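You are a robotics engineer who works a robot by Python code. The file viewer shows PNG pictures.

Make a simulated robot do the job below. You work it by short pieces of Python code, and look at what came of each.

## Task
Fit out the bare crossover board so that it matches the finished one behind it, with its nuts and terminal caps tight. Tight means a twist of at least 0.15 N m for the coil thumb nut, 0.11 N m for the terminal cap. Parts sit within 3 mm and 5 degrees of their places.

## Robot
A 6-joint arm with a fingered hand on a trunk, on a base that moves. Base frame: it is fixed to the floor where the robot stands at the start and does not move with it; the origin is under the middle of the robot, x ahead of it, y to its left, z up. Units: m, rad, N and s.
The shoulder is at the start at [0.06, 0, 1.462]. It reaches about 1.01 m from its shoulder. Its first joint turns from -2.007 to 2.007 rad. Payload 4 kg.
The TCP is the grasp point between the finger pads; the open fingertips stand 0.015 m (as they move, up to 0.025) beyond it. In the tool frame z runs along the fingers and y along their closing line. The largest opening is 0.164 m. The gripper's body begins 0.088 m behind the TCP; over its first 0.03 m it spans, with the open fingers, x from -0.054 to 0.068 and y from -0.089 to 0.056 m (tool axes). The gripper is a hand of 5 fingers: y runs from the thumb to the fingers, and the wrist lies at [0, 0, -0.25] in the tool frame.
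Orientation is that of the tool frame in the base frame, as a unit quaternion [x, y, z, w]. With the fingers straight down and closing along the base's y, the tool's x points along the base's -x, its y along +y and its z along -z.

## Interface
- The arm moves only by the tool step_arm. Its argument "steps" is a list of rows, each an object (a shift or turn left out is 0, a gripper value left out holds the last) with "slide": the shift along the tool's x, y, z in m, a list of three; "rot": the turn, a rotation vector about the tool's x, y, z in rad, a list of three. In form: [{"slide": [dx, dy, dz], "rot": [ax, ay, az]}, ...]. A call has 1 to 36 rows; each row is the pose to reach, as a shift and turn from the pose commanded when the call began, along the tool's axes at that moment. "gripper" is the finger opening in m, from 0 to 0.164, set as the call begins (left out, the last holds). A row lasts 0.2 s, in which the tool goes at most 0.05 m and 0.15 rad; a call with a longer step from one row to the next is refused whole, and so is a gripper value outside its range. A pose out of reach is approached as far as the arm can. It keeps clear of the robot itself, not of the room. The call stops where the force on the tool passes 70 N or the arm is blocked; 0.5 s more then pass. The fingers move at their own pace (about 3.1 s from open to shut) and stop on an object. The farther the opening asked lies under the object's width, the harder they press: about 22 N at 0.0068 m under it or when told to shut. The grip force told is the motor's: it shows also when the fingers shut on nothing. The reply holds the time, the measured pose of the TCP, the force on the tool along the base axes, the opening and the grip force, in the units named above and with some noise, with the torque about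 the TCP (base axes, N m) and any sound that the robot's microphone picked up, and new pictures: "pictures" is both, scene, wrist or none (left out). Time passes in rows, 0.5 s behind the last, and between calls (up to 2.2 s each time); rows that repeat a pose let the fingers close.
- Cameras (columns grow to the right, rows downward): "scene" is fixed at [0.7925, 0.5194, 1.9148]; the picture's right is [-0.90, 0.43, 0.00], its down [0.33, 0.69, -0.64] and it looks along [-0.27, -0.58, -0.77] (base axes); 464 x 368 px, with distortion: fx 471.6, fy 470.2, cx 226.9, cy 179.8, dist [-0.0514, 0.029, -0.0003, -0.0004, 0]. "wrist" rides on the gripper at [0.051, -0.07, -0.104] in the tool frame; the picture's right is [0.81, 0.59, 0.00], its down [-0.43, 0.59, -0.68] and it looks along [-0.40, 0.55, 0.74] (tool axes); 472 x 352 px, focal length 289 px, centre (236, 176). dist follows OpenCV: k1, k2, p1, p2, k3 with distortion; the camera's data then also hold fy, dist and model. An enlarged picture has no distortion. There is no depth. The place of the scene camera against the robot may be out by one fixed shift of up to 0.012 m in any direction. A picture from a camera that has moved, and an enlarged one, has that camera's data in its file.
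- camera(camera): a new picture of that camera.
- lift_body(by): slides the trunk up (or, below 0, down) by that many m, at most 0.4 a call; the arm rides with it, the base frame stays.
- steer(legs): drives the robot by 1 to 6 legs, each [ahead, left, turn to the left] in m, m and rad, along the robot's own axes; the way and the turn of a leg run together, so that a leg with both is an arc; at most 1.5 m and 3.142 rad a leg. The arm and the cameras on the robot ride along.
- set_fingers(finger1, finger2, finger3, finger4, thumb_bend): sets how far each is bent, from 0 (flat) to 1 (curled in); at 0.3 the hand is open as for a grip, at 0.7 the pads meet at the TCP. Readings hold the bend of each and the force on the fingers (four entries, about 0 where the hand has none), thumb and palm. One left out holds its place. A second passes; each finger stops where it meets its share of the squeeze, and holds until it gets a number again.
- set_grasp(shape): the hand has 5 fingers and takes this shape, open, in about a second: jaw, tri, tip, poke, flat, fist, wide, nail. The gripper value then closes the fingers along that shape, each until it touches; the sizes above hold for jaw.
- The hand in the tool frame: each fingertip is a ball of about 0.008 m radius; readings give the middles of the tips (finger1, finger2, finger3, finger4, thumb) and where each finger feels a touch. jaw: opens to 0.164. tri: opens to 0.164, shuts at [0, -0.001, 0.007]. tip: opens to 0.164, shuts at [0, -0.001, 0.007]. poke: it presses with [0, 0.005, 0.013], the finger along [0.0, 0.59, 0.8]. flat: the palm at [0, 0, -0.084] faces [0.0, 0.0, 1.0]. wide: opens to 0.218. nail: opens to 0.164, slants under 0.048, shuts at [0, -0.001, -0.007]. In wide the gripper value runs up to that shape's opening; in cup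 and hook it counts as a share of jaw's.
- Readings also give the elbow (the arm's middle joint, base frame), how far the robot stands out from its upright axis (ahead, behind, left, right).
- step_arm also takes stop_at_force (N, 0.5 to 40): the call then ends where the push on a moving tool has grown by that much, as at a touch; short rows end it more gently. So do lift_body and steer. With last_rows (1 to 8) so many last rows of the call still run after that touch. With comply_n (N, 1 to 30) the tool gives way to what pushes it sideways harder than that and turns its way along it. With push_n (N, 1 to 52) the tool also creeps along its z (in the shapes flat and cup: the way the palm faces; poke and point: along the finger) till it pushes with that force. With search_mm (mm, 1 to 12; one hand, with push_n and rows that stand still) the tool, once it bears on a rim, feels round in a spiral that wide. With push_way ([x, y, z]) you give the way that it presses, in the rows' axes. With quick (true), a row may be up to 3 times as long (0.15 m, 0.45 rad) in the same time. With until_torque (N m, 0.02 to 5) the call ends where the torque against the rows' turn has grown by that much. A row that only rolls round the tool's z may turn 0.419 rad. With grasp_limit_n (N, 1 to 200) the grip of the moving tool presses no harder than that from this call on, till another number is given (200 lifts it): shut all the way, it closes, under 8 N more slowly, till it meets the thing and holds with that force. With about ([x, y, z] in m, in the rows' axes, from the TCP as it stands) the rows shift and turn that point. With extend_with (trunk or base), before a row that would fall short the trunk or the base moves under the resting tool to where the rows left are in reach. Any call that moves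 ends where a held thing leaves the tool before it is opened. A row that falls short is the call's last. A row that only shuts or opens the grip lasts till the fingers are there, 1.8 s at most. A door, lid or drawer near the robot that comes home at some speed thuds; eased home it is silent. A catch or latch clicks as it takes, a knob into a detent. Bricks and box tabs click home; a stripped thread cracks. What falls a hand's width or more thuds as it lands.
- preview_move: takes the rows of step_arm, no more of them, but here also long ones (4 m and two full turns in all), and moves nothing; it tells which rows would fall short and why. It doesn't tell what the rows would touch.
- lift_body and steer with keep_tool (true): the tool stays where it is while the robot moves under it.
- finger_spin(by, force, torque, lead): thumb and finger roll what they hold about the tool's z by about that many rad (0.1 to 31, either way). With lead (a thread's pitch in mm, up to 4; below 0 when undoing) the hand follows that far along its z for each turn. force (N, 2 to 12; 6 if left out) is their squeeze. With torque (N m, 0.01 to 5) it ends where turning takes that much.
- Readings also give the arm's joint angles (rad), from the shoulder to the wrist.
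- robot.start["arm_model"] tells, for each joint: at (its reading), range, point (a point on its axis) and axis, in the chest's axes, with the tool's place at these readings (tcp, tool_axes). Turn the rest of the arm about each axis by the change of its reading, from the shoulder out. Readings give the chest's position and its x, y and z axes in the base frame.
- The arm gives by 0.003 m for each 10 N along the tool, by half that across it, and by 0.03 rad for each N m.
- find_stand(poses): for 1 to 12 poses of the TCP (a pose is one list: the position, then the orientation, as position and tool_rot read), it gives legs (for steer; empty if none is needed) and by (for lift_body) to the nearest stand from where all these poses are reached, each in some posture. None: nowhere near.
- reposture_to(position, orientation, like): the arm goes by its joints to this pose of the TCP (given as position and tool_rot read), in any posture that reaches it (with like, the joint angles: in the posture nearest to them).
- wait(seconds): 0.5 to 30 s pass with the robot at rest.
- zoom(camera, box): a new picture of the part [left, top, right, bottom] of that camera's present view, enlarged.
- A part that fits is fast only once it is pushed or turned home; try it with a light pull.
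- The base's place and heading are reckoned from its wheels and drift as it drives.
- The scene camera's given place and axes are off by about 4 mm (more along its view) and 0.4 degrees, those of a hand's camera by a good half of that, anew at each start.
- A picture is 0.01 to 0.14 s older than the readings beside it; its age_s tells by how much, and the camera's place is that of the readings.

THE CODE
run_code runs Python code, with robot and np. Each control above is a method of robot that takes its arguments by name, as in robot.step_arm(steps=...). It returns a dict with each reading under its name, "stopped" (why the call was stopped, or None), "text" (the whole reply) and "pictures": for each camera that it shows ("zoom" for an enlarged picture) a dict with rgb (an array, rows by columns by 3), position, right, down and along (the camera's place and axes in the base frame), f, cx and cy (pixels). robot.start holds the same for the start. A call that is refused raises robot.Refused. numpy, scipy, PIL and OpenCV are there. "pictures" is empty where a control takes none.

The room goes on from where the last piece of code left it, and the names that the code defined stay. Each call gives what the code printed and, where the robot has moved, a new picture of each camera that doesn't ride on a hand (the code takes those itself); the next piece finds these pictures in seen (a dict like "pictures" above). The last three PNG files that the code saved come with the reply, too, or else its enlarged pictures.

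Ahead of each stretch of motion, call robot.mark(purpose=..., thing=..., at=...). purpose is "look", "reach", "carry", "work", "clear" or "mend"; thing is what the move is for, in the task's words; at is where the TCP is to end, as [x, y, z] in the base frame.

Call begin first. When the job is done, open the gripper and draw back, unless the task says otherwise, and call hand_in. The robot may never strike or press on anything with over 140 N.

Request:
begin()

```text
The code runs in /workdir/runs/start0.
clock: 0.0
position: [0.1077, -0.4483, 1.0724]
tool_rot: [0.0, 1.0, 0.0, -0.004]
ft_force: [-0.3, -0.3, 0.9]
moment: [0.01, 0.01, 0.0]
grip_width: 0.1642
gripper_force: 0.1
shape: jaw
bend: [0.3, 0.3, 0.3, 0.3, 0.3]
finger forces: [0.0, 0.0, 0.1, 0.1, 0.0, 0.1]
fingertips: [[0.0851, -0.0279, 0.0071], [0.0532, 0.073, 0.0071], [-0.0527, 0.0726, 0.0075], [-0.0849, -0.0279, 0.0074], [0.0002, -0.0908, 0.0073]]
joint angles: [1.461, 0.766, 0.0, 2.023, -0.021, 0.353, -3.011]
elbow: [0.0898, -0.273, 1.6892]
trunk travel left (down, up): [-0.99, 0.0]
robot x, y, heading: [-0.0017, -0.0004, 0.001]
stands out: [0.308, 0.308, 0.308, 0.546]
chest position: [-0.0006, -0.0016, 1.4623]
chest axes: [[1.0, 0.0, 0.0001], [0.0, 1.0, 0.0012], [-0.0001, -0.0012, 1.0]]
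at 0 s; pictures: scene
```

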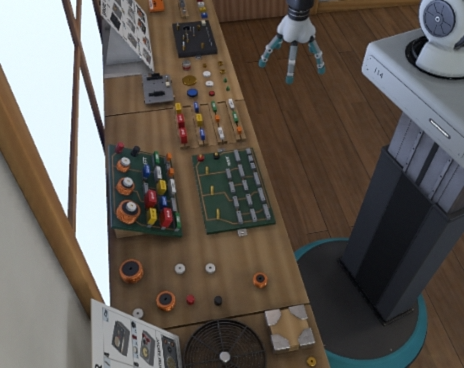

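```python
import numpy as np
from PIL import Image
print({k:v for k,v in robot.start.items() if k not in('pictures','text')})
def save(p,name,scale=1):
    im=Image.fromarray(p['rgb'])
    if scale!=1: im=im.resize((int(im.width*scale),int(im.height*scale)),Image.LANCZOS)
    im.save(name)
p=robot.start['pictures']['scene']
print({k:v for k,v in p.items() if k!='rgb'})
Z={}
for n,b in {'a':[100,130,200,250],'b':[180,135,290,245],'c':[160,85,260,160]}.items():
    r=robot.zoom(camera='scene',box=b)
    Z[n]=r['pictures']['zoom']
    print(Z[n]['rgb'].shape,{k:v for k,v in Z[n].items() if k!='rgb'})
    save(Z[n],n+'.png',2)
```

```text
{'stopped': None, 'clock': 0.0, 'position': [0.1077, -0.4483, 1.0724], 'tool_rot': [0.0, 1.0, 0.0, -0.004], 'ft_force': [-0.3, -0.3, 0.9], 'moment': [0.01, 0.01, 0.0], 'grip_width': 0.1642, 'gripper_force': 0.1, 'shape': 'jaw', 'bend': [0.3, 0.3, 0.3, 0.3, 0.3], 'finger forces': [0.0, 0.0, 0.1, 0.1, 0.0, 0.1], 'fingertips': [[0.0851, -0.0279, 0.0071], [0.0532, 0.073, 0.0071], [-0.0527, 0.0726, 0.0075], [-0.0849, -0.0279, 0.0074], [0.0002, -0.0908, 0.0073]], 'joint angles': [1.461, 0.766, 0.0, 2.023, -0.021, 0.353, -3.011], 'elbow': [0.0898, -0.273, 1.6892], 'trunk travel left (down, up)': [-0.99, 0.0], 'robot x, y, heading': [-0.0017, -0.0004, 0.001], 'stands out': [0.308, 0.308, 0.308, 0.546], 'chest position': [-0.0006, -0.0016, 1.4623], 'chest axes': [[1.0, 0.0, 0.0001], [0.0, 1.0, 0.0012], [-0.0001, -0.0012, 1.0]], 'arm_model': {'at': [1.46171, 0.76585, 0.0, 2.02371, -0.02164, 0.35203, -3.00999], 'range': [[-1.95477, 1.95477], [-0.31416, 2.70526], [0.0, 0.0], [0.03491, 2.56563], [-2.86234, 2.86234], [-1.41372, 1.41372], [-3.00197, 3.00197]], 'point': [[0.0602, 0.0016, -0.0997], [0.0602, 0.0017, 0.0003], [0.0682, -0.0711, 0.0767], [0.0899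, -0.269, 0.2279], [0.0987, -0.3498, 0.12], [0.109, -0.4444, -0.1379], [0.1085, -0.4445, -0.2079]], 'axis': [[-0.0001, -0.0012, -1.0], [0.9941, 0.1089, -0.0002], [0.0, 0.0, 0.0], [0.9941, 0.1089, -0.0002], [0.0374, -0.3439, -0.9383], [0.9916, 0.129, -0.0077], [-0.0075, -0.0022, -1.0]], 'slides': [False, False, False, False, False, False, False], 'tcp': [0.1071, -0.4449, -0.3879], 'tool_axes': [[-1.0, 0.0023, 0.0075], [0.0023, 1.0, -0.0022], [-0.0075, -0.0022, -1.0]]}}
{'position': array([0.7925, 0.5194, 1.9148]), 'right': array([-0.9043,  0.427 ,  0.    ]), 'down': array([ 0.3269,  0.6923, -0.6433]), 'along': array([-0.2747, -0.5817, -0.7656]), 'f': 471.6, 'cx': 226.9, 'cy': 179.8, 'fy': 470.2, 'dist': array([-0.0514,  0.029 , -0.0003, -0.0004,  0.    ]), 'model': 'radial', 'age_s': 0.095}
(374, 464, 3) {'position': array([0.7925, 0.5194, 1.9148]), 'right': array([-0.9043,  0.427 ,  0.    ]), 'down': array([ 0.3269,  0.6923, -0.6433]), 'along': array([-0.2747, -0.5817, -0.7656]), 'f': 1459.0, 'cx': 470.6, 'cy': 154.9, 'age_s': 0.095}
(374, 464, 3) {'position': array([0.7925, 0.5194, 1.9148]), 'right': array([-0.9043,  0.427 ,  0.    ]), 'down': array([ 0.3269,  0.6923, -0.6433]), 'along': array([-0.2747, -0.5817, -0.7656]), 'f': 1594.4, 'cx': 204.4, 'cy': 152.1, 'age_s': 0.095}
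(374, 464, 3) {'position': array([0.7925, 0.5194, 1.9148]), 'right': array([-0.9043,  0.427 ,  0.    ]), 'down': array([ 0.3269,  0.6923, -0.6433]), 'along': array([-0.2747, -0.5817, -0.7656]), 'f': 2183.5, 'cx': 310.4, 'cy': 453.4, 'age_s': 0.095}
at 0 s; pictures: a.png, b.png, c.png
```

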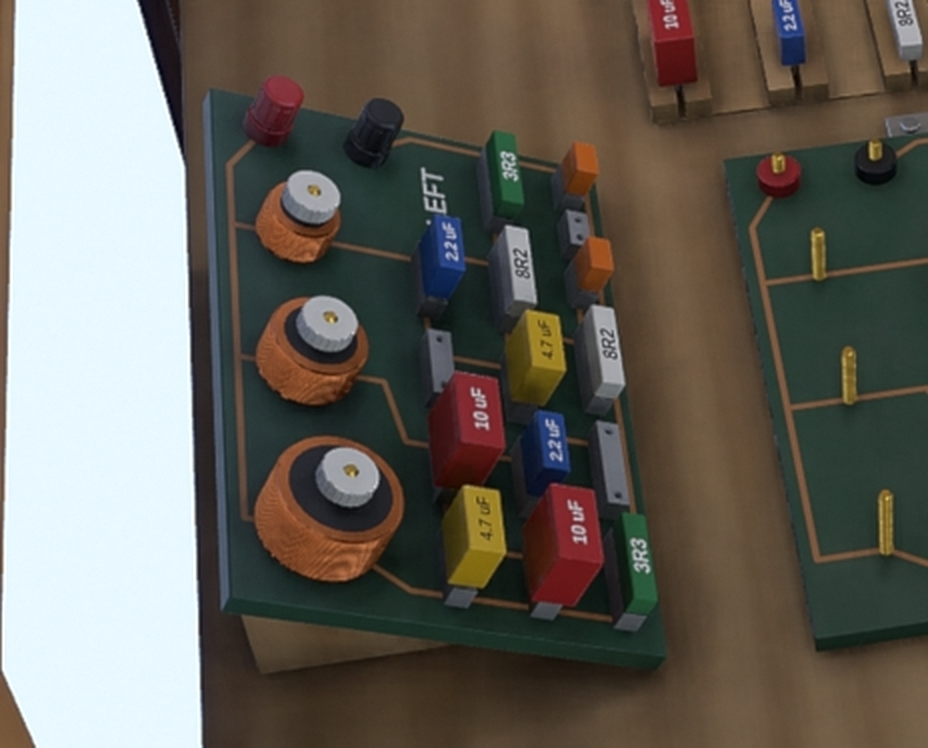

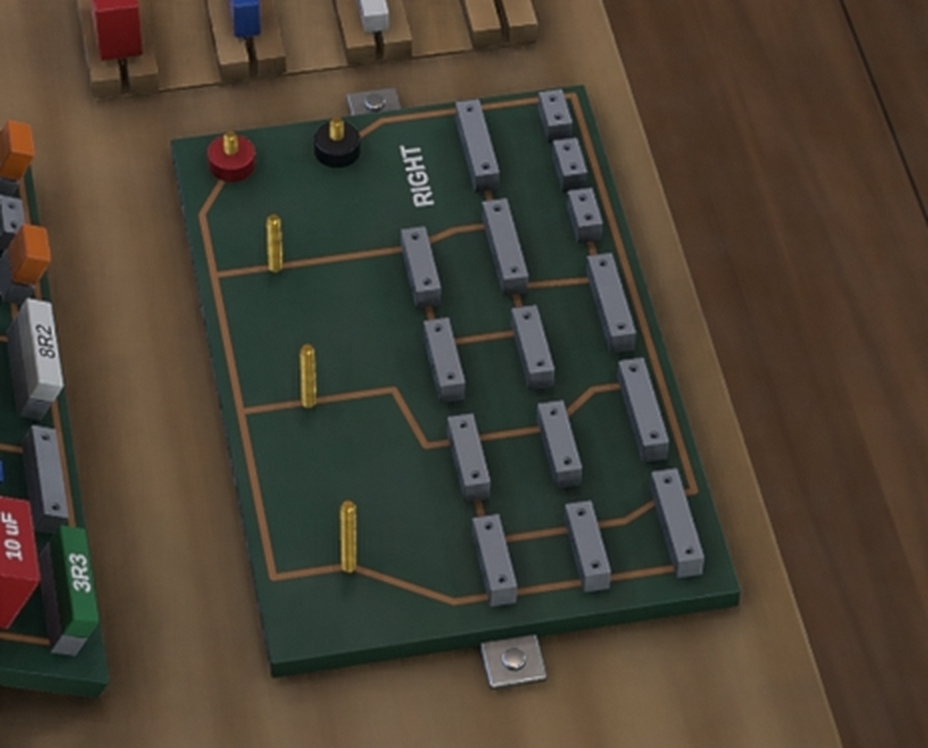

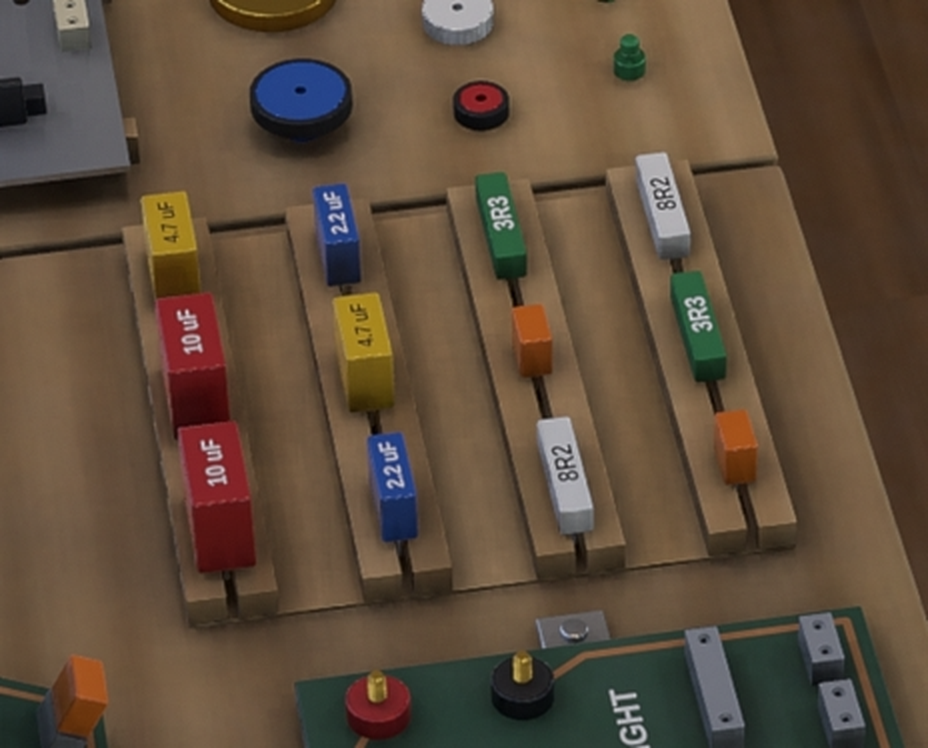

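```python
for n,b in {'d':[105,240,200,325],'e':[180,240,290,325],'f':[90,60,320,340]}.items():
    r=robot.zoom(camera='scene',box=b)
    Z[n]=r['pictures']['zoom']
    print(Z[n]['rgb'].shape,{k:v for k,v in Z[n].items() if k!='rgb'})
    save(Z[n],n+'.png',2)
```

```text
(374, 464, 3) {'position': array([0.7925, 0.5194, 1.9148]), 'right': array([-0.9043,  0.427 ,  0.    ]), 'down': array([ 0.3269,  0.6923, -0.6433]), 'along': array([-0.2747, -0.5817, -0.7656]), 'f': 2042.3, 'cx': 556.1, 'cy': -261.9, 'age_s': 0.095}
(374, 464, 3) {'position': array([0.7925, 0.5194, 1.9148]), 'right': array([-0.9043,  0.427 ,  0.    ]), 'down': array([ 0.3269,  0.6923, -0.6433]), 'along': array([-0.2747, -0.5817, -0.7656]), 'f': 1977.7, 'cx': 197.6, 'cy': -247.2, 'age_s': 0.095}
(374, 464, 3) {'position': array([0.7925, 0.5194, 1.9148]), 'right': array([-0.9043,  0.427 ,  0.    ]), 'down': array([ 0.3269,  0.6923, -0.6433]), 'along': array([-0.2747, -0.5817, -0.7656]), 'f': 622.7, 'cx': 261.1, 'cy': 159.6, 'age_s': 0.095}
at 0 s; pictures: d.png, e.png, f.png
```

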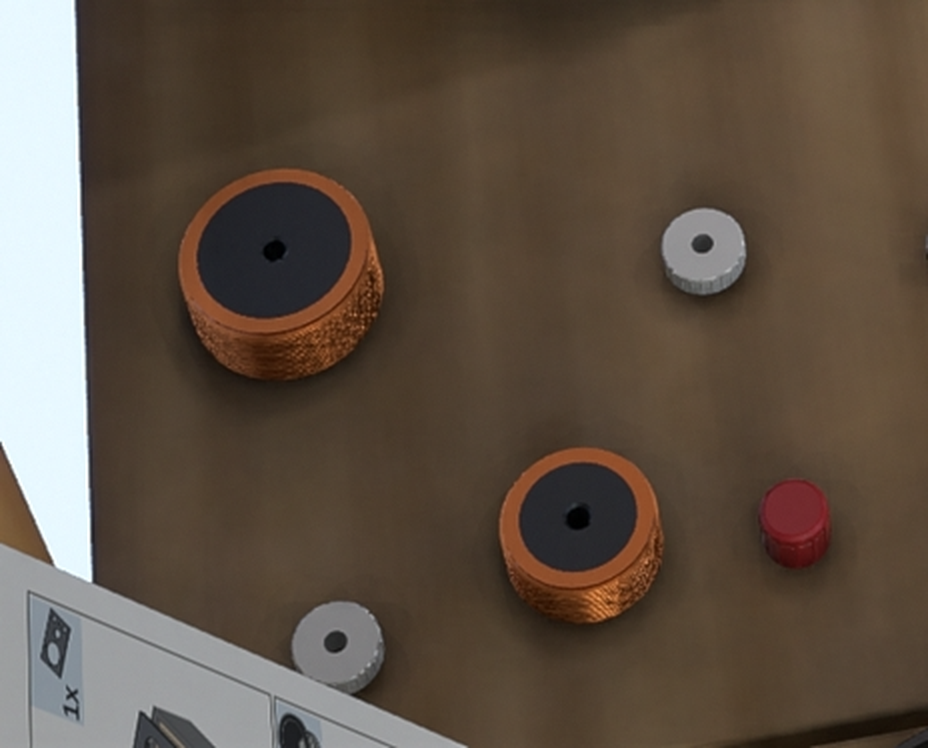

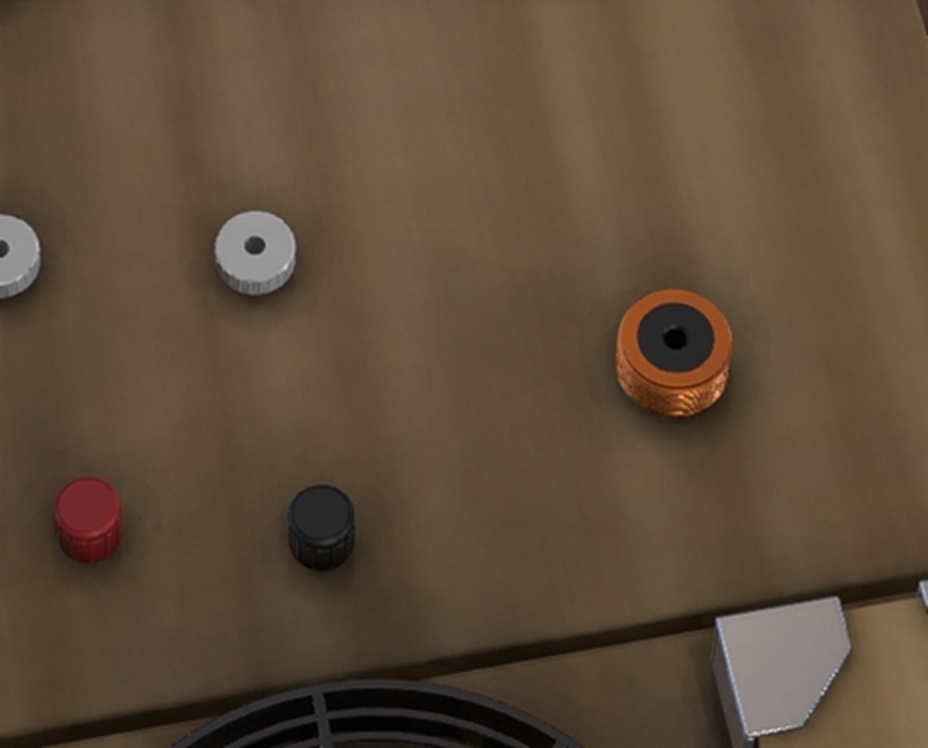

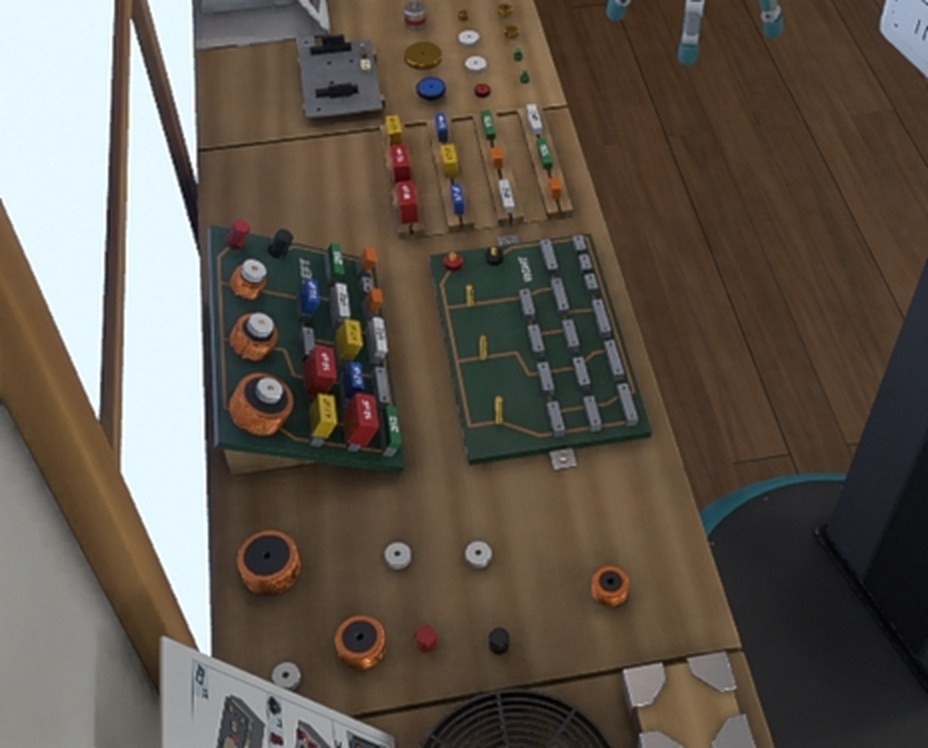

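```python
r=robot.camera(camera='wrist')
W0=r['pictures']['wrist']
print({k:v for k,v in W0.items() if k!='rgb'})
save(W0,'w.png',2)
print(r['text'])
```

```text
{'position': array([ 0.0563, -0.5167,  1.1771]), 'right': array([-0.8072,  0.5902,  0.0056]), 'down': array([0.439 , 0.5943, 0.6738]), 'along': array([ 0.3944,  0.5465, -0.7388]), 'f': 288.7, 'cx': 236.0, 'cy': 176.0, 'age_s': 0.094}
taken
at 0 s; pictures: w.png
```

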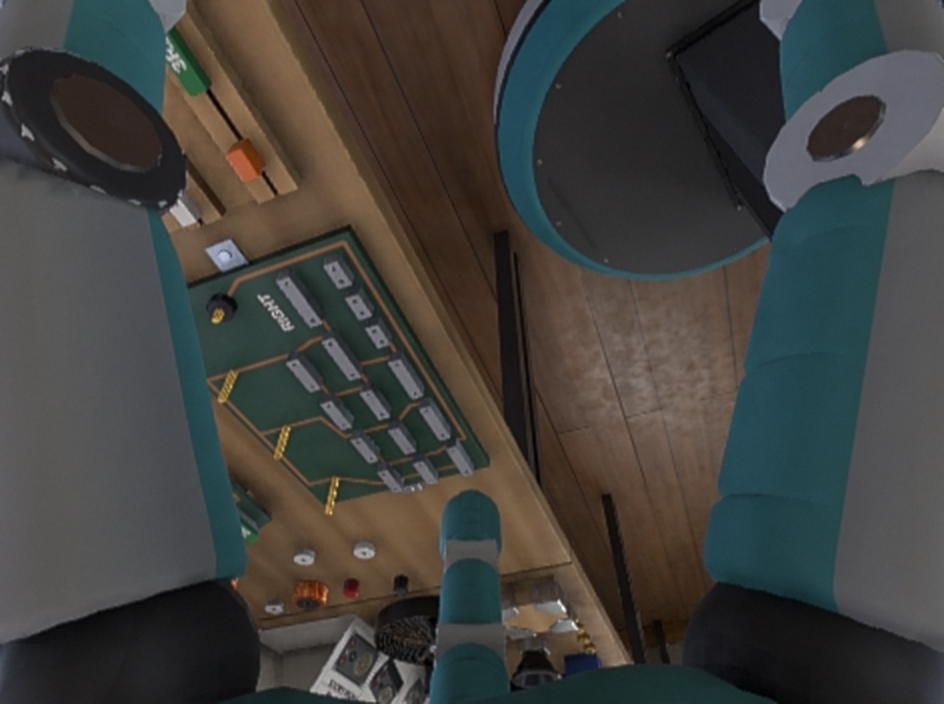

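```python
import pickle,cv2
def zoom(cam,box,name=None,sc=2):
    r=robot.zoom(camera=cam,box=box)
    p=r['pictures']['zoom']
    if name: 
        Z[name]=p
        save(p,name+'.png',sc)
    return p
def ray(p,u,v):
    x=(u-p['cx'])/p['f']; y=(v-p['cy'])/p.get('fy',p['f'])
    if 'dist' in p and p.get('dist') is not None:
        x,y=cv2.undistortPoints(np.array([[[x,y]]],float),np.eye(3),np.array(p['dist'])).ravel()
    d=np.array(p['along'])+x*np.array(p['right'])+y*np.array(p['down'])
    return np.array(p['position']),d/np.linalg.norm(d)
def onz(p,u,v,z):
    o,d=ray(p,u,v); return o+d*(z-o[2])/d[2]
def proj(p,X):
    d=np.array(X)-p['position']; z=d@p['along']
    return np.stack([p['cx']+p['f']*(d@p['right'])/z, p['cy']+p['f']*(d@p['down'])/z],-1)
def tri(rays):
    A=np.zeros((3,3));b=np.zeros(3)
    for o,d in rays:
        M=np.eye(3)-np.outer(d,d);A+=M;b+=M@o
    X=np.linalg.solve(A,b)
    return X,[np.linalg.norm(np.cross(X-o,d)) for o,d in rays]
p=zoom('wrist',[90,105,250,265],'w0a')
print(p['rgb'].shape,p['f'],p['cx'],p['cy'])
p=zoom('scene',[205,142,281,190],'b1')
print(p['rgb'].shape,p['f'],p['cx'],p['cy'])
p=zoom('scene',[205,180,281,240],'b2')
print(p['rgb'].shape,p['f'],p['cx'],p['cy'])
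```

```text
(352, 472, 3) 635.2 381.2 156.2
(374, 464, 3) 2877.4 133.4 271.4
(374, 464, 3) 2877.4 133.4 1.8
at 0 s; pictures: w0a.png, b1.png, b2.png
```

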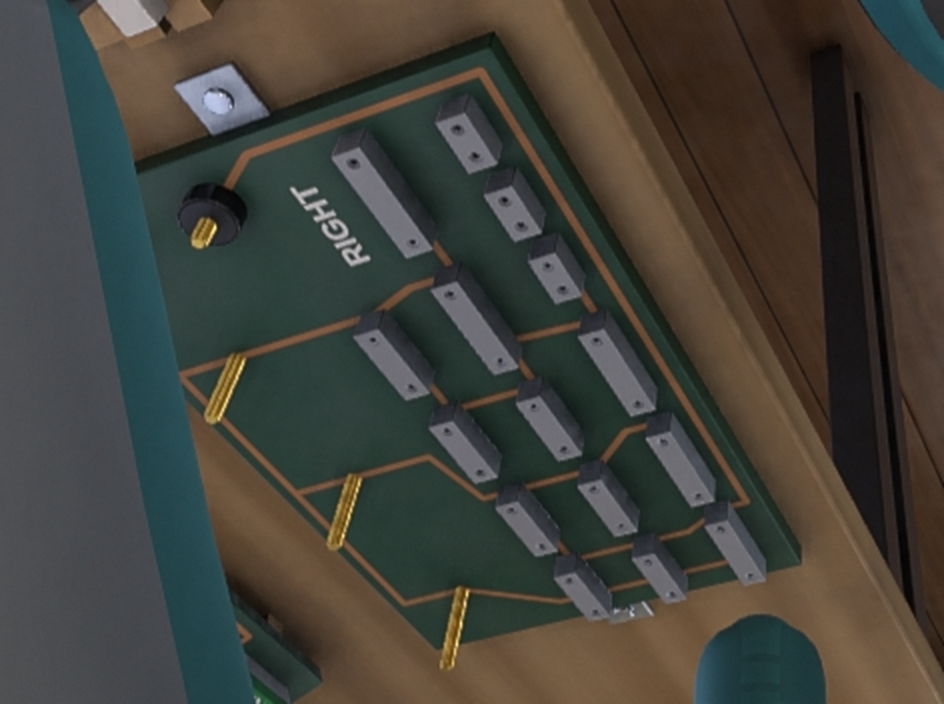

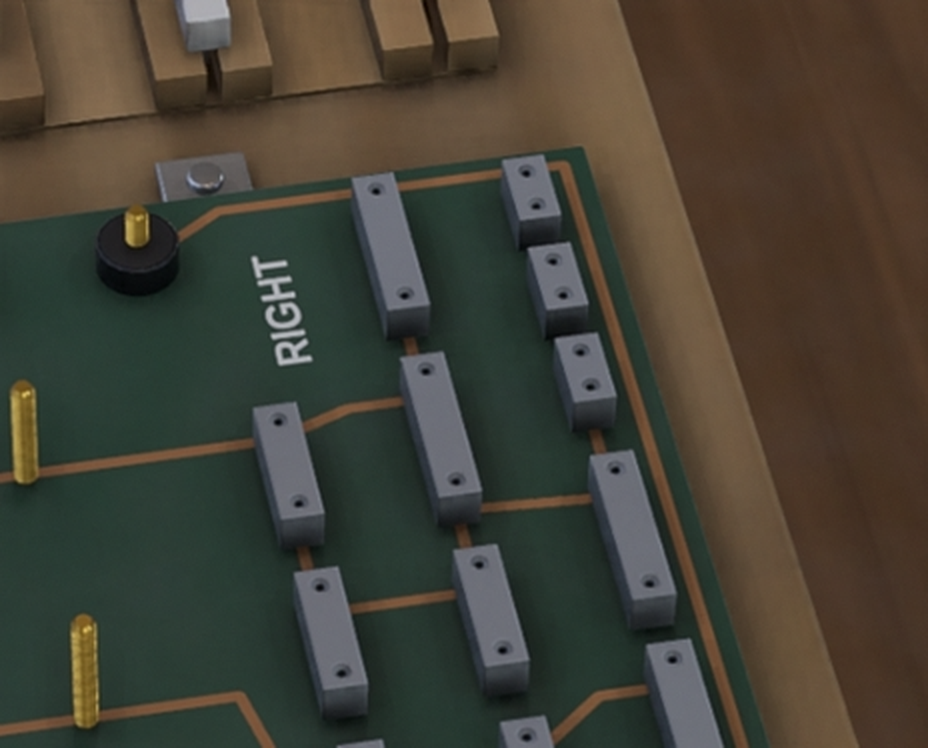

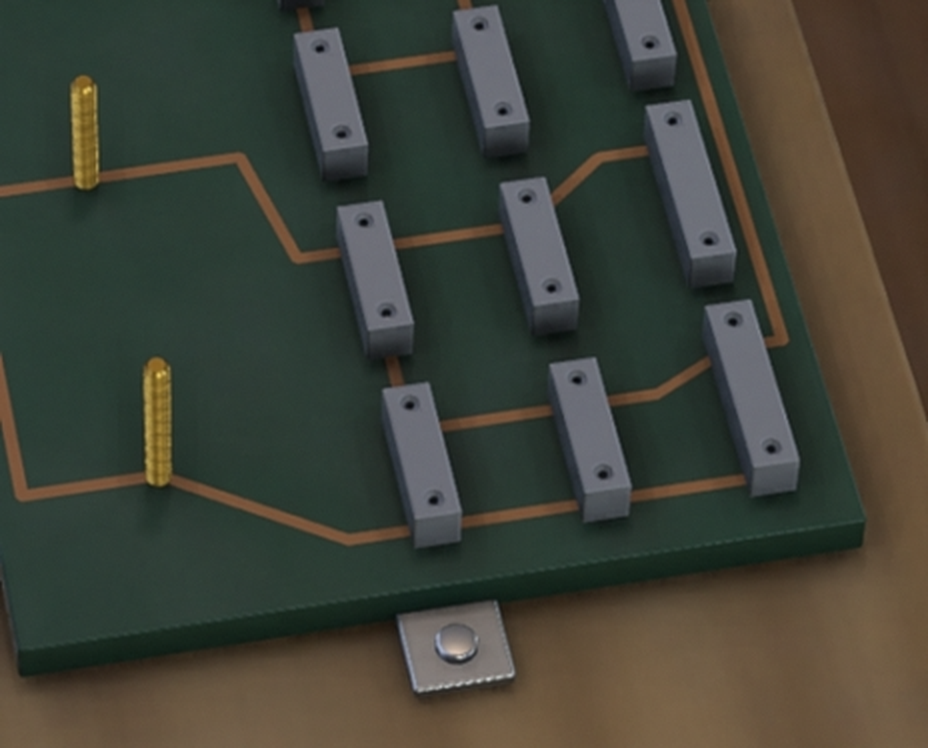

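```python
def refine_dark(p,u,v,r=3,it=3):
    g=p['rgb'].astype(float).mean(2)
    for _ in range(it):
        i0,j0=int(v),int(u)
        ys,xs=np.mgrid[i0-r:i0+r+1,j0-r:j0+r+1]
        P=g[ys,xs]
        w=np.clip((P.min()+0.55*(np.median(P)-P.min()))-P,0,None)
        u=(w*(xs+.5)).sum()/w.sum(); v=(w*(ys+.5)).sum()/w.sum()
    return u,v
# holes: column A (next to coils), B, C ; index from -y to +y
hs={'B0':('b1',(376,190),(405,294)),'B1':('b1',(426,370),(456,481)),'B2':('b1',(479,564),(503,650)),
    'B3':('b2',(526,197),(551,288)),'B4':('b2',(577,379),(603,474)),
    'A0':('b1',(278,421),(299,503)),'A1':('b1',(320,587),(342,672)),'A2':('b2',(364,222),(386,312)),'A3':('b2',(410,404),(434,499)),
    'C0':('b1',(526,172),(536,205)),'C1':('b1',(553,261),(563,295)),'C2':('b1',(580,351),(591,386)),'C3':('b1',(615,469),(650,583)),
    'C4':('b2',(673,120),(709,240)),'C5':('b2',(733,321),(771,447))}
hw={'B0':((353,162),(413,242)),'B1':((451,294),(500,360)),'B2':((535,400),(566,446)),'A0':((373,338),(411,387)),'A1':((446,427),(481,472)),
    'C0':((458,129),(475,156)),'C1':((504,201),(520,227)),'C2':((548,266),(563,290)),'C3':((597,340),(636,404)),'C4':((662,438),(697,495))}
SH={}
for k,(im,a,b) in hs.items():
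    SH[k]=[ray(Z[im],*refine_dark(Z[im],q[0]/2,q[1]/2,r=4)) for q in (a,b)]
for k,(a,b) in hw.items():
    out=[]
    for i,q in enumerate((a,b)):
        X,e=tri([SH[k][i],ray(Z['w0a'],*refine_dark(Z['w0a'],q[0]/2,q[1]/2,r=2))])
        out.append(X); print(k,i,X.round(4),np.round(e,4))
    print('   len',np.linalg.norm(out[0]-out[1]).round(4))
```

```text
B0 0 [ 0.3207 -0.3979  0.8254] [0.0071 0.0071]
B0 1 [ 0.3302 -0.3618  0.8257] [0.0069 0.0069]
   len 0.0373
B1 0 [ 0.3369 -0.3364  0.8259] [0.0067 0.0067]
B1 1 [ 0.3462 -0.3004  0.826 ] [0.0067 0.0067]
   len 0.0372
B2 0 [ 0.352  -0.2767  0.8227] [0.0063 0.0063]
B2 1 [ 0.3603 -0.2475  0.8263] [0.0063 0.0063]
   len 0.0305
A0 0 [ 0.3781 -0.3369  0.8255] [0.0068 0.0068]
A0 1 [ 0.385  -0.3104  0.8257] [0.0067 0.0067]
   len 0.0274
A1 0 [ 0.3919 -0.2839  0.8259] [0.0066 0.0066]
A1 1 [ 0.399  -0.2574  0.8263] [0.0063 0.0063]
   len 0.0274
C0 0 [ 0.2822 -0.3871  0.8258] [0.0071 0.0071]
C0 1 [ 0.2852 -0.3756  0.826 ] [0.007 0.007]
   len 0.012
C1 0 [ 0.2903 -0.3563  0.8261] [0.0069 0.0069]
C1 1 [ 0.2933 -0.3448  0.8262] [0.0069 0.0069]
   len 0.0119
C2 0 [ 0.2983 -0.3255  0.8264] [0.0068 0.0068]
C2 1 [ 0.3014 -0.314   0.8264] [0.0067 0.0067]
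   len 0.0119
C3 0 [ 0.3085 -0.287   0.8264] [0.0066 0.0066]
C3 1 [ 0.3179 -0.2508  0.8267] [0.0065 0.0065]
   len 0.0374
C4 0 [ 0.324  -0.2273  0.8266] [0.0065 0.0065]
C4 1 [ 0.3336 -0.1912  0.8268] [0.0062 0.0062]
   len 0.0373
at 0 s; pictures: none, as the robot has not moved
```

```python
p=zoom('scene',[165,92,215,153],'c1')
p=zoom('scene',[205,90,255,150],'c2')
p=zoom('wrist',[75,0,165,120],'w0b')
```

```text
at 0 s; pictures: c1.png, c2.png, w0b.png
```

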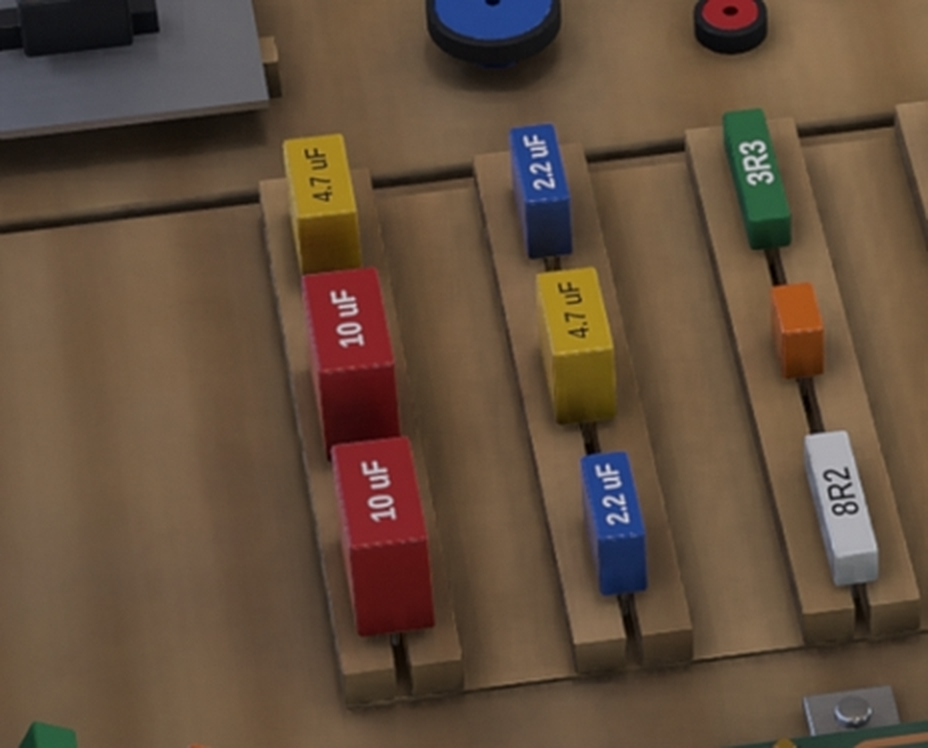

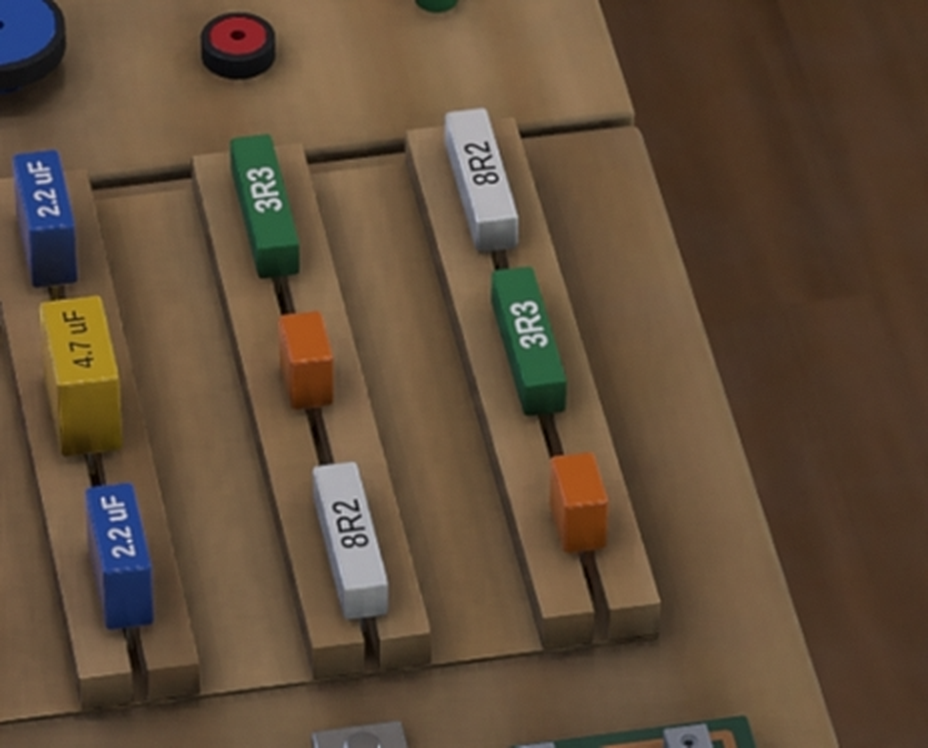

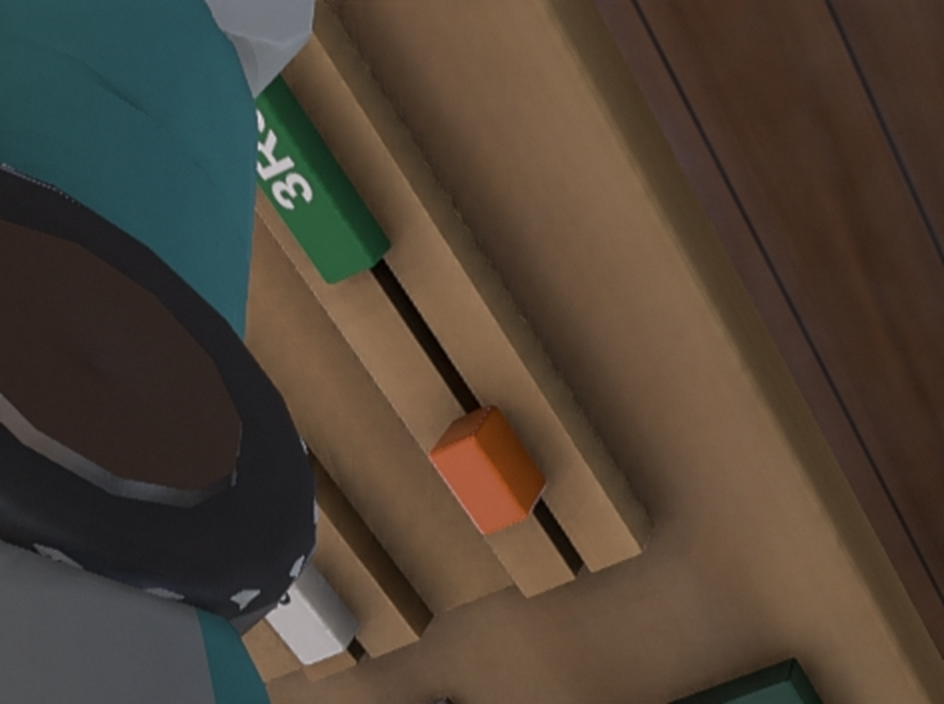

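```python
p=zoom('scene',[115,138,192,195],'a1')
p=zoom('scene',[115,180,192,240],'a2')
p=zoom('scene',[165,140,242,200],'b3')
```

```text
at 0 s; pictures: a1.png, a2.png, b3.png
```

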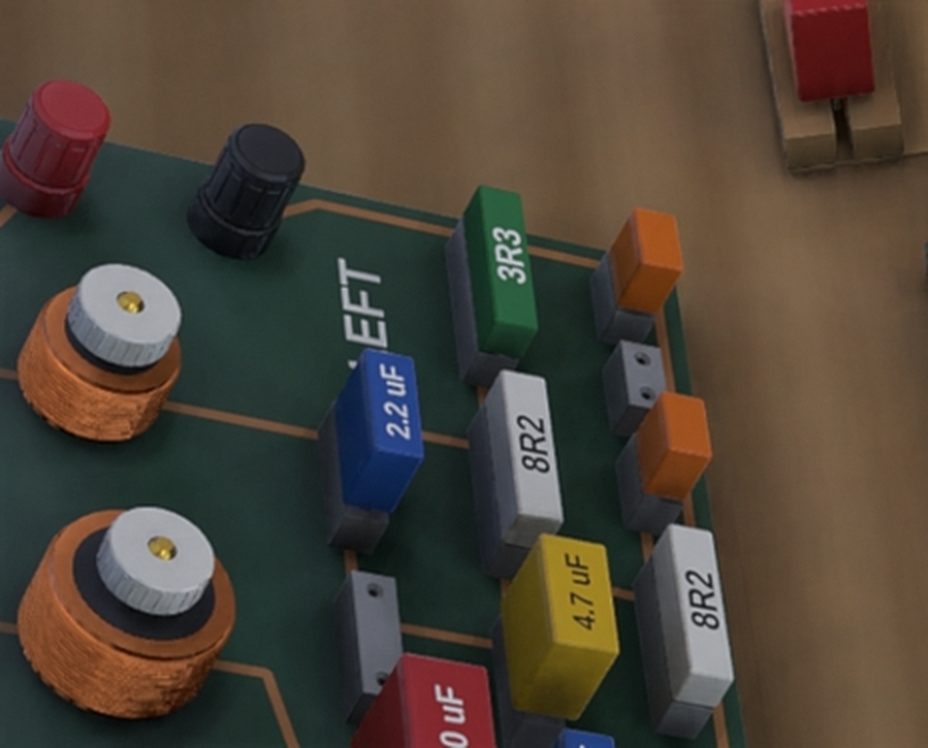

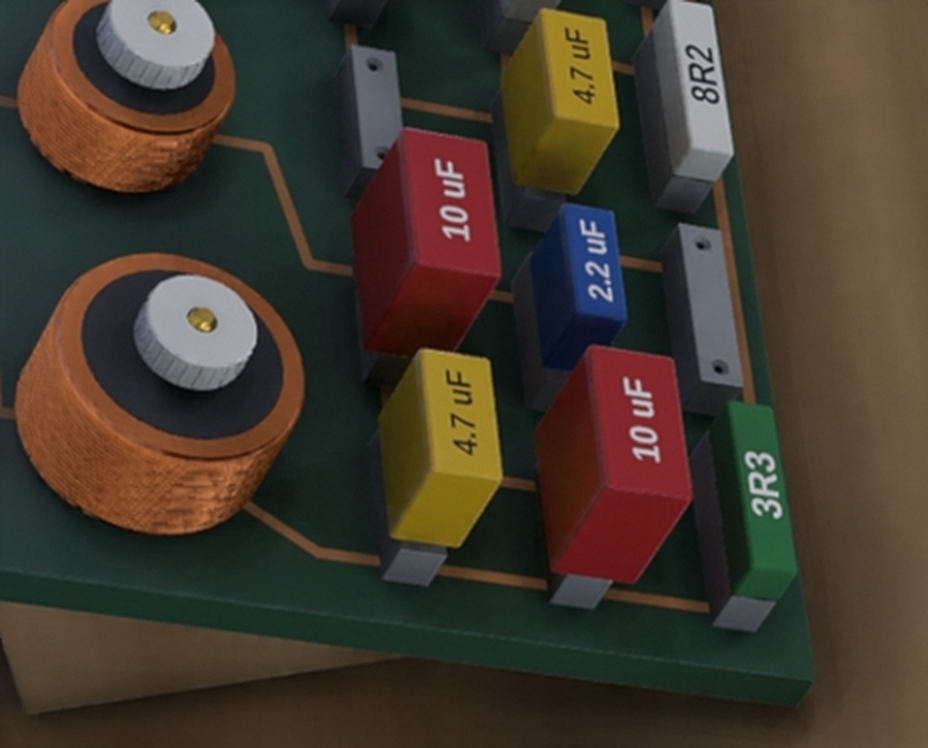

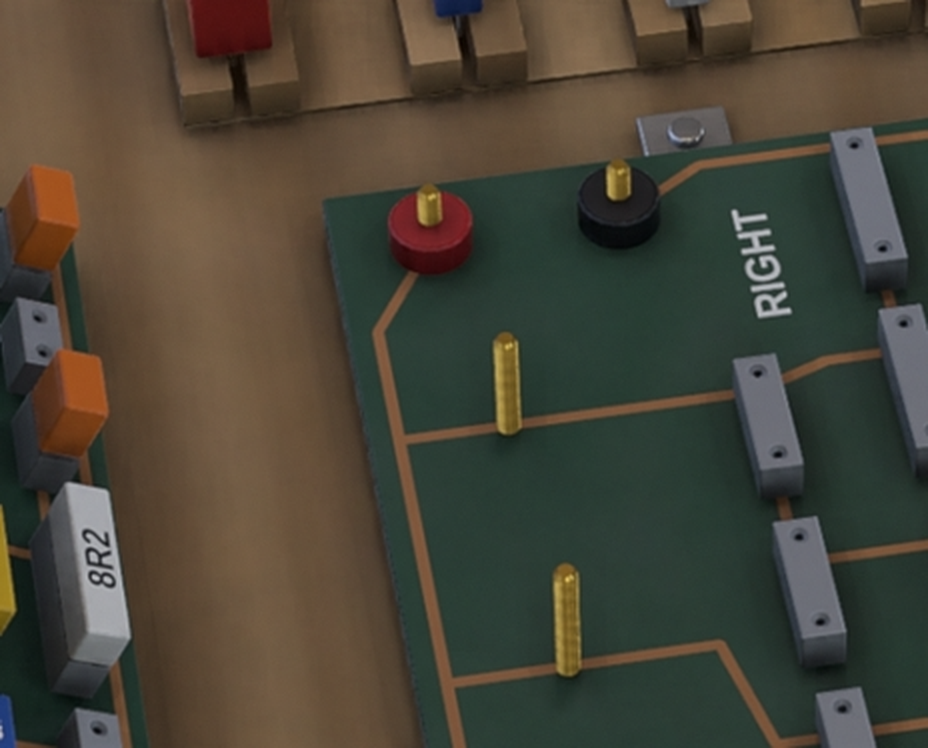

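```python
from scipy.spatial.transform import Rotation as Rot
from scipy.optimize import least_squares
np.set_printoptions(suppress=True,precision=4,linewidth=150)
for n in ('w0a','w0b'): print(Z[n]['position'],Z[n]['along'],Z[n]['right'])
print(W0['position'],W0['along'],W0['right'])
# shift of the scene camera that makes the rays meet (least-norm)
obsS=[];obsW=[]
for k,(a,b) in hw.items():
    if k=='B2': continue
    for i,q in enumerate((a,b)):
        obsS.append(SH[k][i]);obsW.append(ray(Z['w0a'],*refine_dark(Z['w0a'],q[0]/2,q[1]/2,r=2)))
def f(x):
    R=Rot.from_rotvec(x[3:6]).as_matrix()
    res=[];zs=[]
    for (o,d),(o2,d2) in zip(obsS,obsW):
        o=o+x[:3];d=R@d
        n=np.cross(d,d2);n/=np.linalg.norm(n)
        res.append((o-o2)@n/0.0002)
        zs.append(tri([(o,d),(o2,d2)])[0][2])
    res+=list((np.array(zs)-np.mean(zs))/0.0004)
    return np.r_[res,x[:3]/0.008,x[3:]/0.005]
s=least_squares(f,np.zeros(6));print(s.x,np.abs(s.fun).max())
SC=s.x.copy()
def fixS(p,x=None):
    x=SC if x is None else x
    R=Rot.from_rotvec(x[3:6]).as_matrix();q=dict(p)
    q['position']=p['position']+x[:3]
    for k in('right','down','along'): q[k]=R@p[k]
    return q
R_=Rot.from_rotvec(SC[3:]).as_matrix()
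zz=np.mean([tri([(o+SC[:3],R_@d),w])[0][2] for (o,d),w in zip(obsS,obsW)]);print('socket top',zz)
H={}
for k in SH:
    H[k]=np.array([ (o+SC[:3])+(R_@d)*(zz-o[2]-SC[2])/(R_@d)[2] for o,d in SH[k]])
U=(H['C5'][1]-H['C0'][0]);U/=np.linalg.norm(U);V=np.array([U[1],-U[0],0]);print(U,V,np.degrees(np.arctan2(U[0],U[1])))
O=H['C0'][0]
for k in sorted(H): 
    c=H[k].mean(0)
    print(k,c,'uv',((c-O)@U).round(4),((c-O)@V).round(4),'len',np.linalg.norm(H[k][0]-H[k][1]).round(4))
```

```text
[ 0.0563 -0.5167  1.1771] [ 0.3944  0.5465 -0.7388] [-0.8072  0.5902  0.0056]
[ 0.0563 -0.5167  1.1771] [ 0.3944  0.5465 -0.7388] [-0.8072  0.5902  0.0056]
[ 0.0563 -0.5167  1.1771] [ 0.3944  0.5465 -0.7388] [-0.8072  0.5902  0.0056]
[-0.0017  0.0044 -0.0053 -0.      0.0023 -0.0074] 1.475496489357485
socket top 0.8246061004581038
[0.2591 0.9658 0.    ] [ 0.9658 -0.2591  0.    ] 15.018412240726999
A0 [ 0.3764 -0.3195  0.8246] uv 0.0866 0.0796 len 0.0274
A1 [ 0.3906 -0.2665  0.8246] uv 0.1414 0.0796 len 0.0274
A2 [ 0.405  -0.2135  0.8246] uv 0.1964 0.0797 len 0.0274
A3 [ 0.4192 -0.1605  0.8246] uv 0.2512 0.0797 len 0.0274
B0 [ 0.3201 -0.3755  0.8246] uv 0.0179 0.0398 len 0.0374
B1 [ 0.3367 -0.3139  0.8246] uv 0.0817 0.0398 len 0.0374
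B2 [ 0.3522 -0.2561  0.8246] uv 0.1415 0.0398 len 0.0275
B3 [ 0.3665 -0.203   0.8246] uv 0.1965 0.0399 len 0.0274
B4 [ 0.3807 -0.1501  0.8246] uv 0.2513 0.0399 len 0.0275
C0 [ 0.2786 -0.3767  0.8246] uv 0.006 -0.0 len 0.012
C1 [ 0.2869 -0.3459  0.8246] uv 0.0379 -0.0 len 0.012
C2 [ 0.2952 -0.315   0.8246] uv 0.0698 -0.0 len 0.0119
C3 [ 0.3089 -0.264   0.8246] uv 0.1227 -0.0 len 0.0374
C4 [ 0.325  -0.2042  0.8246] uv 0.1846 0.0 len 0.0375
C5 [ 0.3409 -0.1445  0.8246] uv 0.2464 0.0 len 0.0374
at 0 s; pictures: none, as the robot has not moved
```

```python
def S(n,q,z): return onz(fixS(Z[n]),q[0]/2,q[1]/2,z)
def zof(n,q,X):
    o,d=ray(fixS(Z[n]),q[0]/2,q[1]/2)
    t=((X[:2]-o[:2])@d[:2])/(d[:2]@d[:2]);P=o+t*d
    return P[2]
def uv(X): return np.array([(X-O)@U,(X-O)@V,X[2]]).round(4)
zb=zof('b2',(796,489),S('b2',(797,460),zz));print('board top',zb)
zt=zof('b2',(862,546),S('b2',(864,519),zb));print('table',zt)
zr=zof('c2',(659,603),S('c2',(658,634),zt));print('rack top',zr)
parts={'red2':('c1',[(332,443),(408,436),(426,536),(350,543)],[(433,627),(360,635)]),
'blue0':('c1',[(510,127),(553,124),(570,198),(526,202)],[(571,253),(529,257)]),
'yel1':('c1',[(536,273),(595,267),(613,349),(553,354)],[(615,418),(557,423)]),
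'blue2':('c1',[(582,456),(626,452),(645,533),(599,538)],[(646,590),(602,594)]),
'green0':('c1',[(723,113),(763,109),(791,215),(750,219)],[(790,245),(750,249)]),
'or1':('c1',[(771,286),(811,283),(823,327),(782,331)],[(822,374),(782,378)]),
'white2':('c1',[(805,435),(847,431),(878,550),(836,554)],[(877,580),(836,585)]),
'white0':('c2',[(445,113),(486,108),(518,216),(476,221)],[(517,247),(476,251)]),
'green1':('c2',[(491,271),(533,267),(566,379),(524,384)],[(564,410),(523,415)]),
'or2':('c2',[(551,457),(593,453),(608,499),(565,503)],[(606,547),(565,552)])}
for k,(n,t,b) in parts.items():
    h=np.mean([zof(n,t[2+i],S(n,b[i],zr)) for i in range(2)])
    T=np.array([uv(S(n,q,h)) for q in t])
    print(k,'h',round(h-zr,4),'c',T.mean(0),'L',(T[2:,0].mean()-T[:2,0].mean()).round(4),'W',(T[[0,3],1].mean()-T[[1,2],1].mean()).round(4))
for k,n,b,t in[('s0','b3',(509,428),(505,340)),('s1','b3',(568,669),(566,571)),('s2','b2',(158,480),(156,365))]:
    X=S(n,b,zb);print(k,X,uv(X),zof(n,t,X)-zb)
for k,n,b,m,t in[('red','b3',(431,242),(430,220),(429,189)),('black','b3',(619,217),(619,195),(618,165))]:
    X=S(n,b,zb);print(k,X,uv(X),zof(n,m,X)-zb,zof(n,t,X)-zb)
# loose parts: (picture, centre of the top, front bottom, front top, left, right)
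for k,n,c,fb,ft,l,r_ in[('coilL','d',(274,250),(285,380),(274,333),(179,262),(371,240)),('coilM','d',(578,517),(585,624),(580,588),(500,525),(657,510)),('coilS','e',(675,338),(675,417),(675,388),(617,338),(733,338)),
   ('nutA','d',(703,244),(704,295),(703,280),(661,246),(745,242)),('nutB','e',(255,245),(256,295),(255,280),(215,246),(296,244)),('capR','e',(88,505),(90,562),(88,534),(55,506),(121,504)),('capK','e',(321,513),(322,571),(321,542),(289,513),(354,513))]:
    h=zof(n,ft,S(n,fb,zt));print(k,S(n,c,h),uv(S(n,c,h)),'h',round(h-zt,4),'dia',np.linalg.norm(S(n,l,h)-S(n,r_,h)).round(4))
print('nutC',S('d',(335,642),zt+0.008))
```

```text
board top 0.8131805721920129
table 0.8023567282164883
rack top 0.8139417859431202
red2 h 0.0341 c [-0.0942  0.195   0.848 ] L 0.0384 W 0.02
blue0 h 0.0205 c [-0.2311  0.1328  0.8344] L 0.0322 W 0.0123
yel1 h 0.0257 c [-0.1627  0.133   0.8396] L 0.0335 W 0.0164
blue2 h 0.0212 c [-0.0941  0.133   0.8351] L 0.0316 W 0.0121
green0 h 0.0112 c [-0.23    0.071   0.8252] L 0.0463 W 0.0116
or1 h 0.0176 c [-0.1619  0.0713  0.8315] L 0.0184 W 0.0112
white2 h 0.0115 c [-0.0938  0.0711  0.8254] L 0.0467 W 0.0114
white0 h 0.0112 c [-0.2301  0.0095  0.8251] L 0.0468 W 0.0118
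green1 h 0.0114 c [-0.162   0.0096  0.8254] L 0.0462 W 0.0116
or2 h 0.0178 c [-0.0939  0.0096  0.8318] L 0.0179 W 0.0115
s0 [ 0.4336 -0.3523  0.8132] [0.0697 0.1434 0.8132] 0.033734983214489755
s1 [ 0.4526 -0.2747  0.8132] [0.1496 0.1415 0.8132] 0.03802354309566747
s2 [ 0.4741 -0.1873  0.8132] [0.2396 0.1397 0.8132] 0.04491075946546497
red [ 0.4257 -0.4198  0.8132] [0.0024 0.1532 0.8132] 0.008462336105327761 0.020253775252030426
black [ 0.3775 -0.4067  0.8132] [0.0027 0.1033 0.8132] 0.00845684476495201 0.019879441898609684
coilL [ 0.7504 -0.1303  0.8306] [0.3662 0.3918 0.8306] h 0.0282 dia 0.0566
coilM [ 0.699  -0.0135  0.8255] [0.4657 0.3119 0.8255] h 0.0231 dia 0.0447
coilS [0.4583 0.0355 0.8208] [0.4506 0.0668 0.8208] h 0.0185 dia 0.0355
nutA [ 0.6318 -0.0876  0.8114] [0.3767 0.2662 0.8114] h 0.0091 dia 0.0254
nutB [ 0.5589 -0.054   0.8119] [0.3903 0.1871 0.8119] h 0.0095 dia 0.0254
capR [0.6415 0.0087 0.821 ] [0.4722 0.2506 0.821 ] h 0.0186 dia 0.0196
capK [0.5804 0.0413 0.8219] [0.4879 0.1832 0.8219] h 0.0195 dia 0.0192
nutC [ 0.7735 -0.015   0.8104]
at 0 s; pictures: none, as the robot has not moved
```

```python
def W(u,v,z): 
    X=O+u*U+v*V; X[2]=z; return X
robot.mark(purpose='reach',thing='3R3 resistor',at=list(W(-0.162,0.0096,0.83)))
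r=robot.set_grasp(shape='tip')
print(r['text'])
p=robot.camera(camera='wrist')['pictures']['wrist'];save(p,'w.png',2);W1=p
zoom('scene',[245,0,345,95],'hand')
```

```text
clock: 0.9
position: [0.108, -0.4487, 1.0726]
tool_rot: [0.0, 1.0, 0.001, -0.004]
ft_force: [0.7, -0.8, 0.2]
moment: [-0.02, 0.0, 0.0]
grip_width: 0.1642
gripper_force: 0.0
shape: tip
bend: [0.08, 0.3, 0.3, 0.08, 0.3]
finger forces: [0.0, 0.1, 0.0, 0.1, 0.0, 0.0]
fingertips: [[0.1092, -0.0349, -0.0064], [0.0532, 0.073, 0.0071], [-0.0527, 0.0726, 0.0075], [-0.1089, -0.0344, -0.0068], [0.0002, -0.0908, 0.0073]]
joint angles: [1.461, 0.766, 0.0, 2.021, -0.021, 0.354, -3.011]
elbow: [0.0898, -0.273, 1.6892]
trunk travel left (down, up): [-0.99, 0.0]
robot x, y, heading: [-0.0017, -0.0004, 0.001]
stands out: [0.308, 0.308, 0.308, 0.547]
chest position: [-0.0006, -0.0016, 1.4623]
chest axes: [[1.0, 0.0, 0.0001], [0.0, 1.0, 0.0012], [-0.0001, -0.0012, 1.0]]
at 1 s; pictures: scene, w.png, hand.png
```

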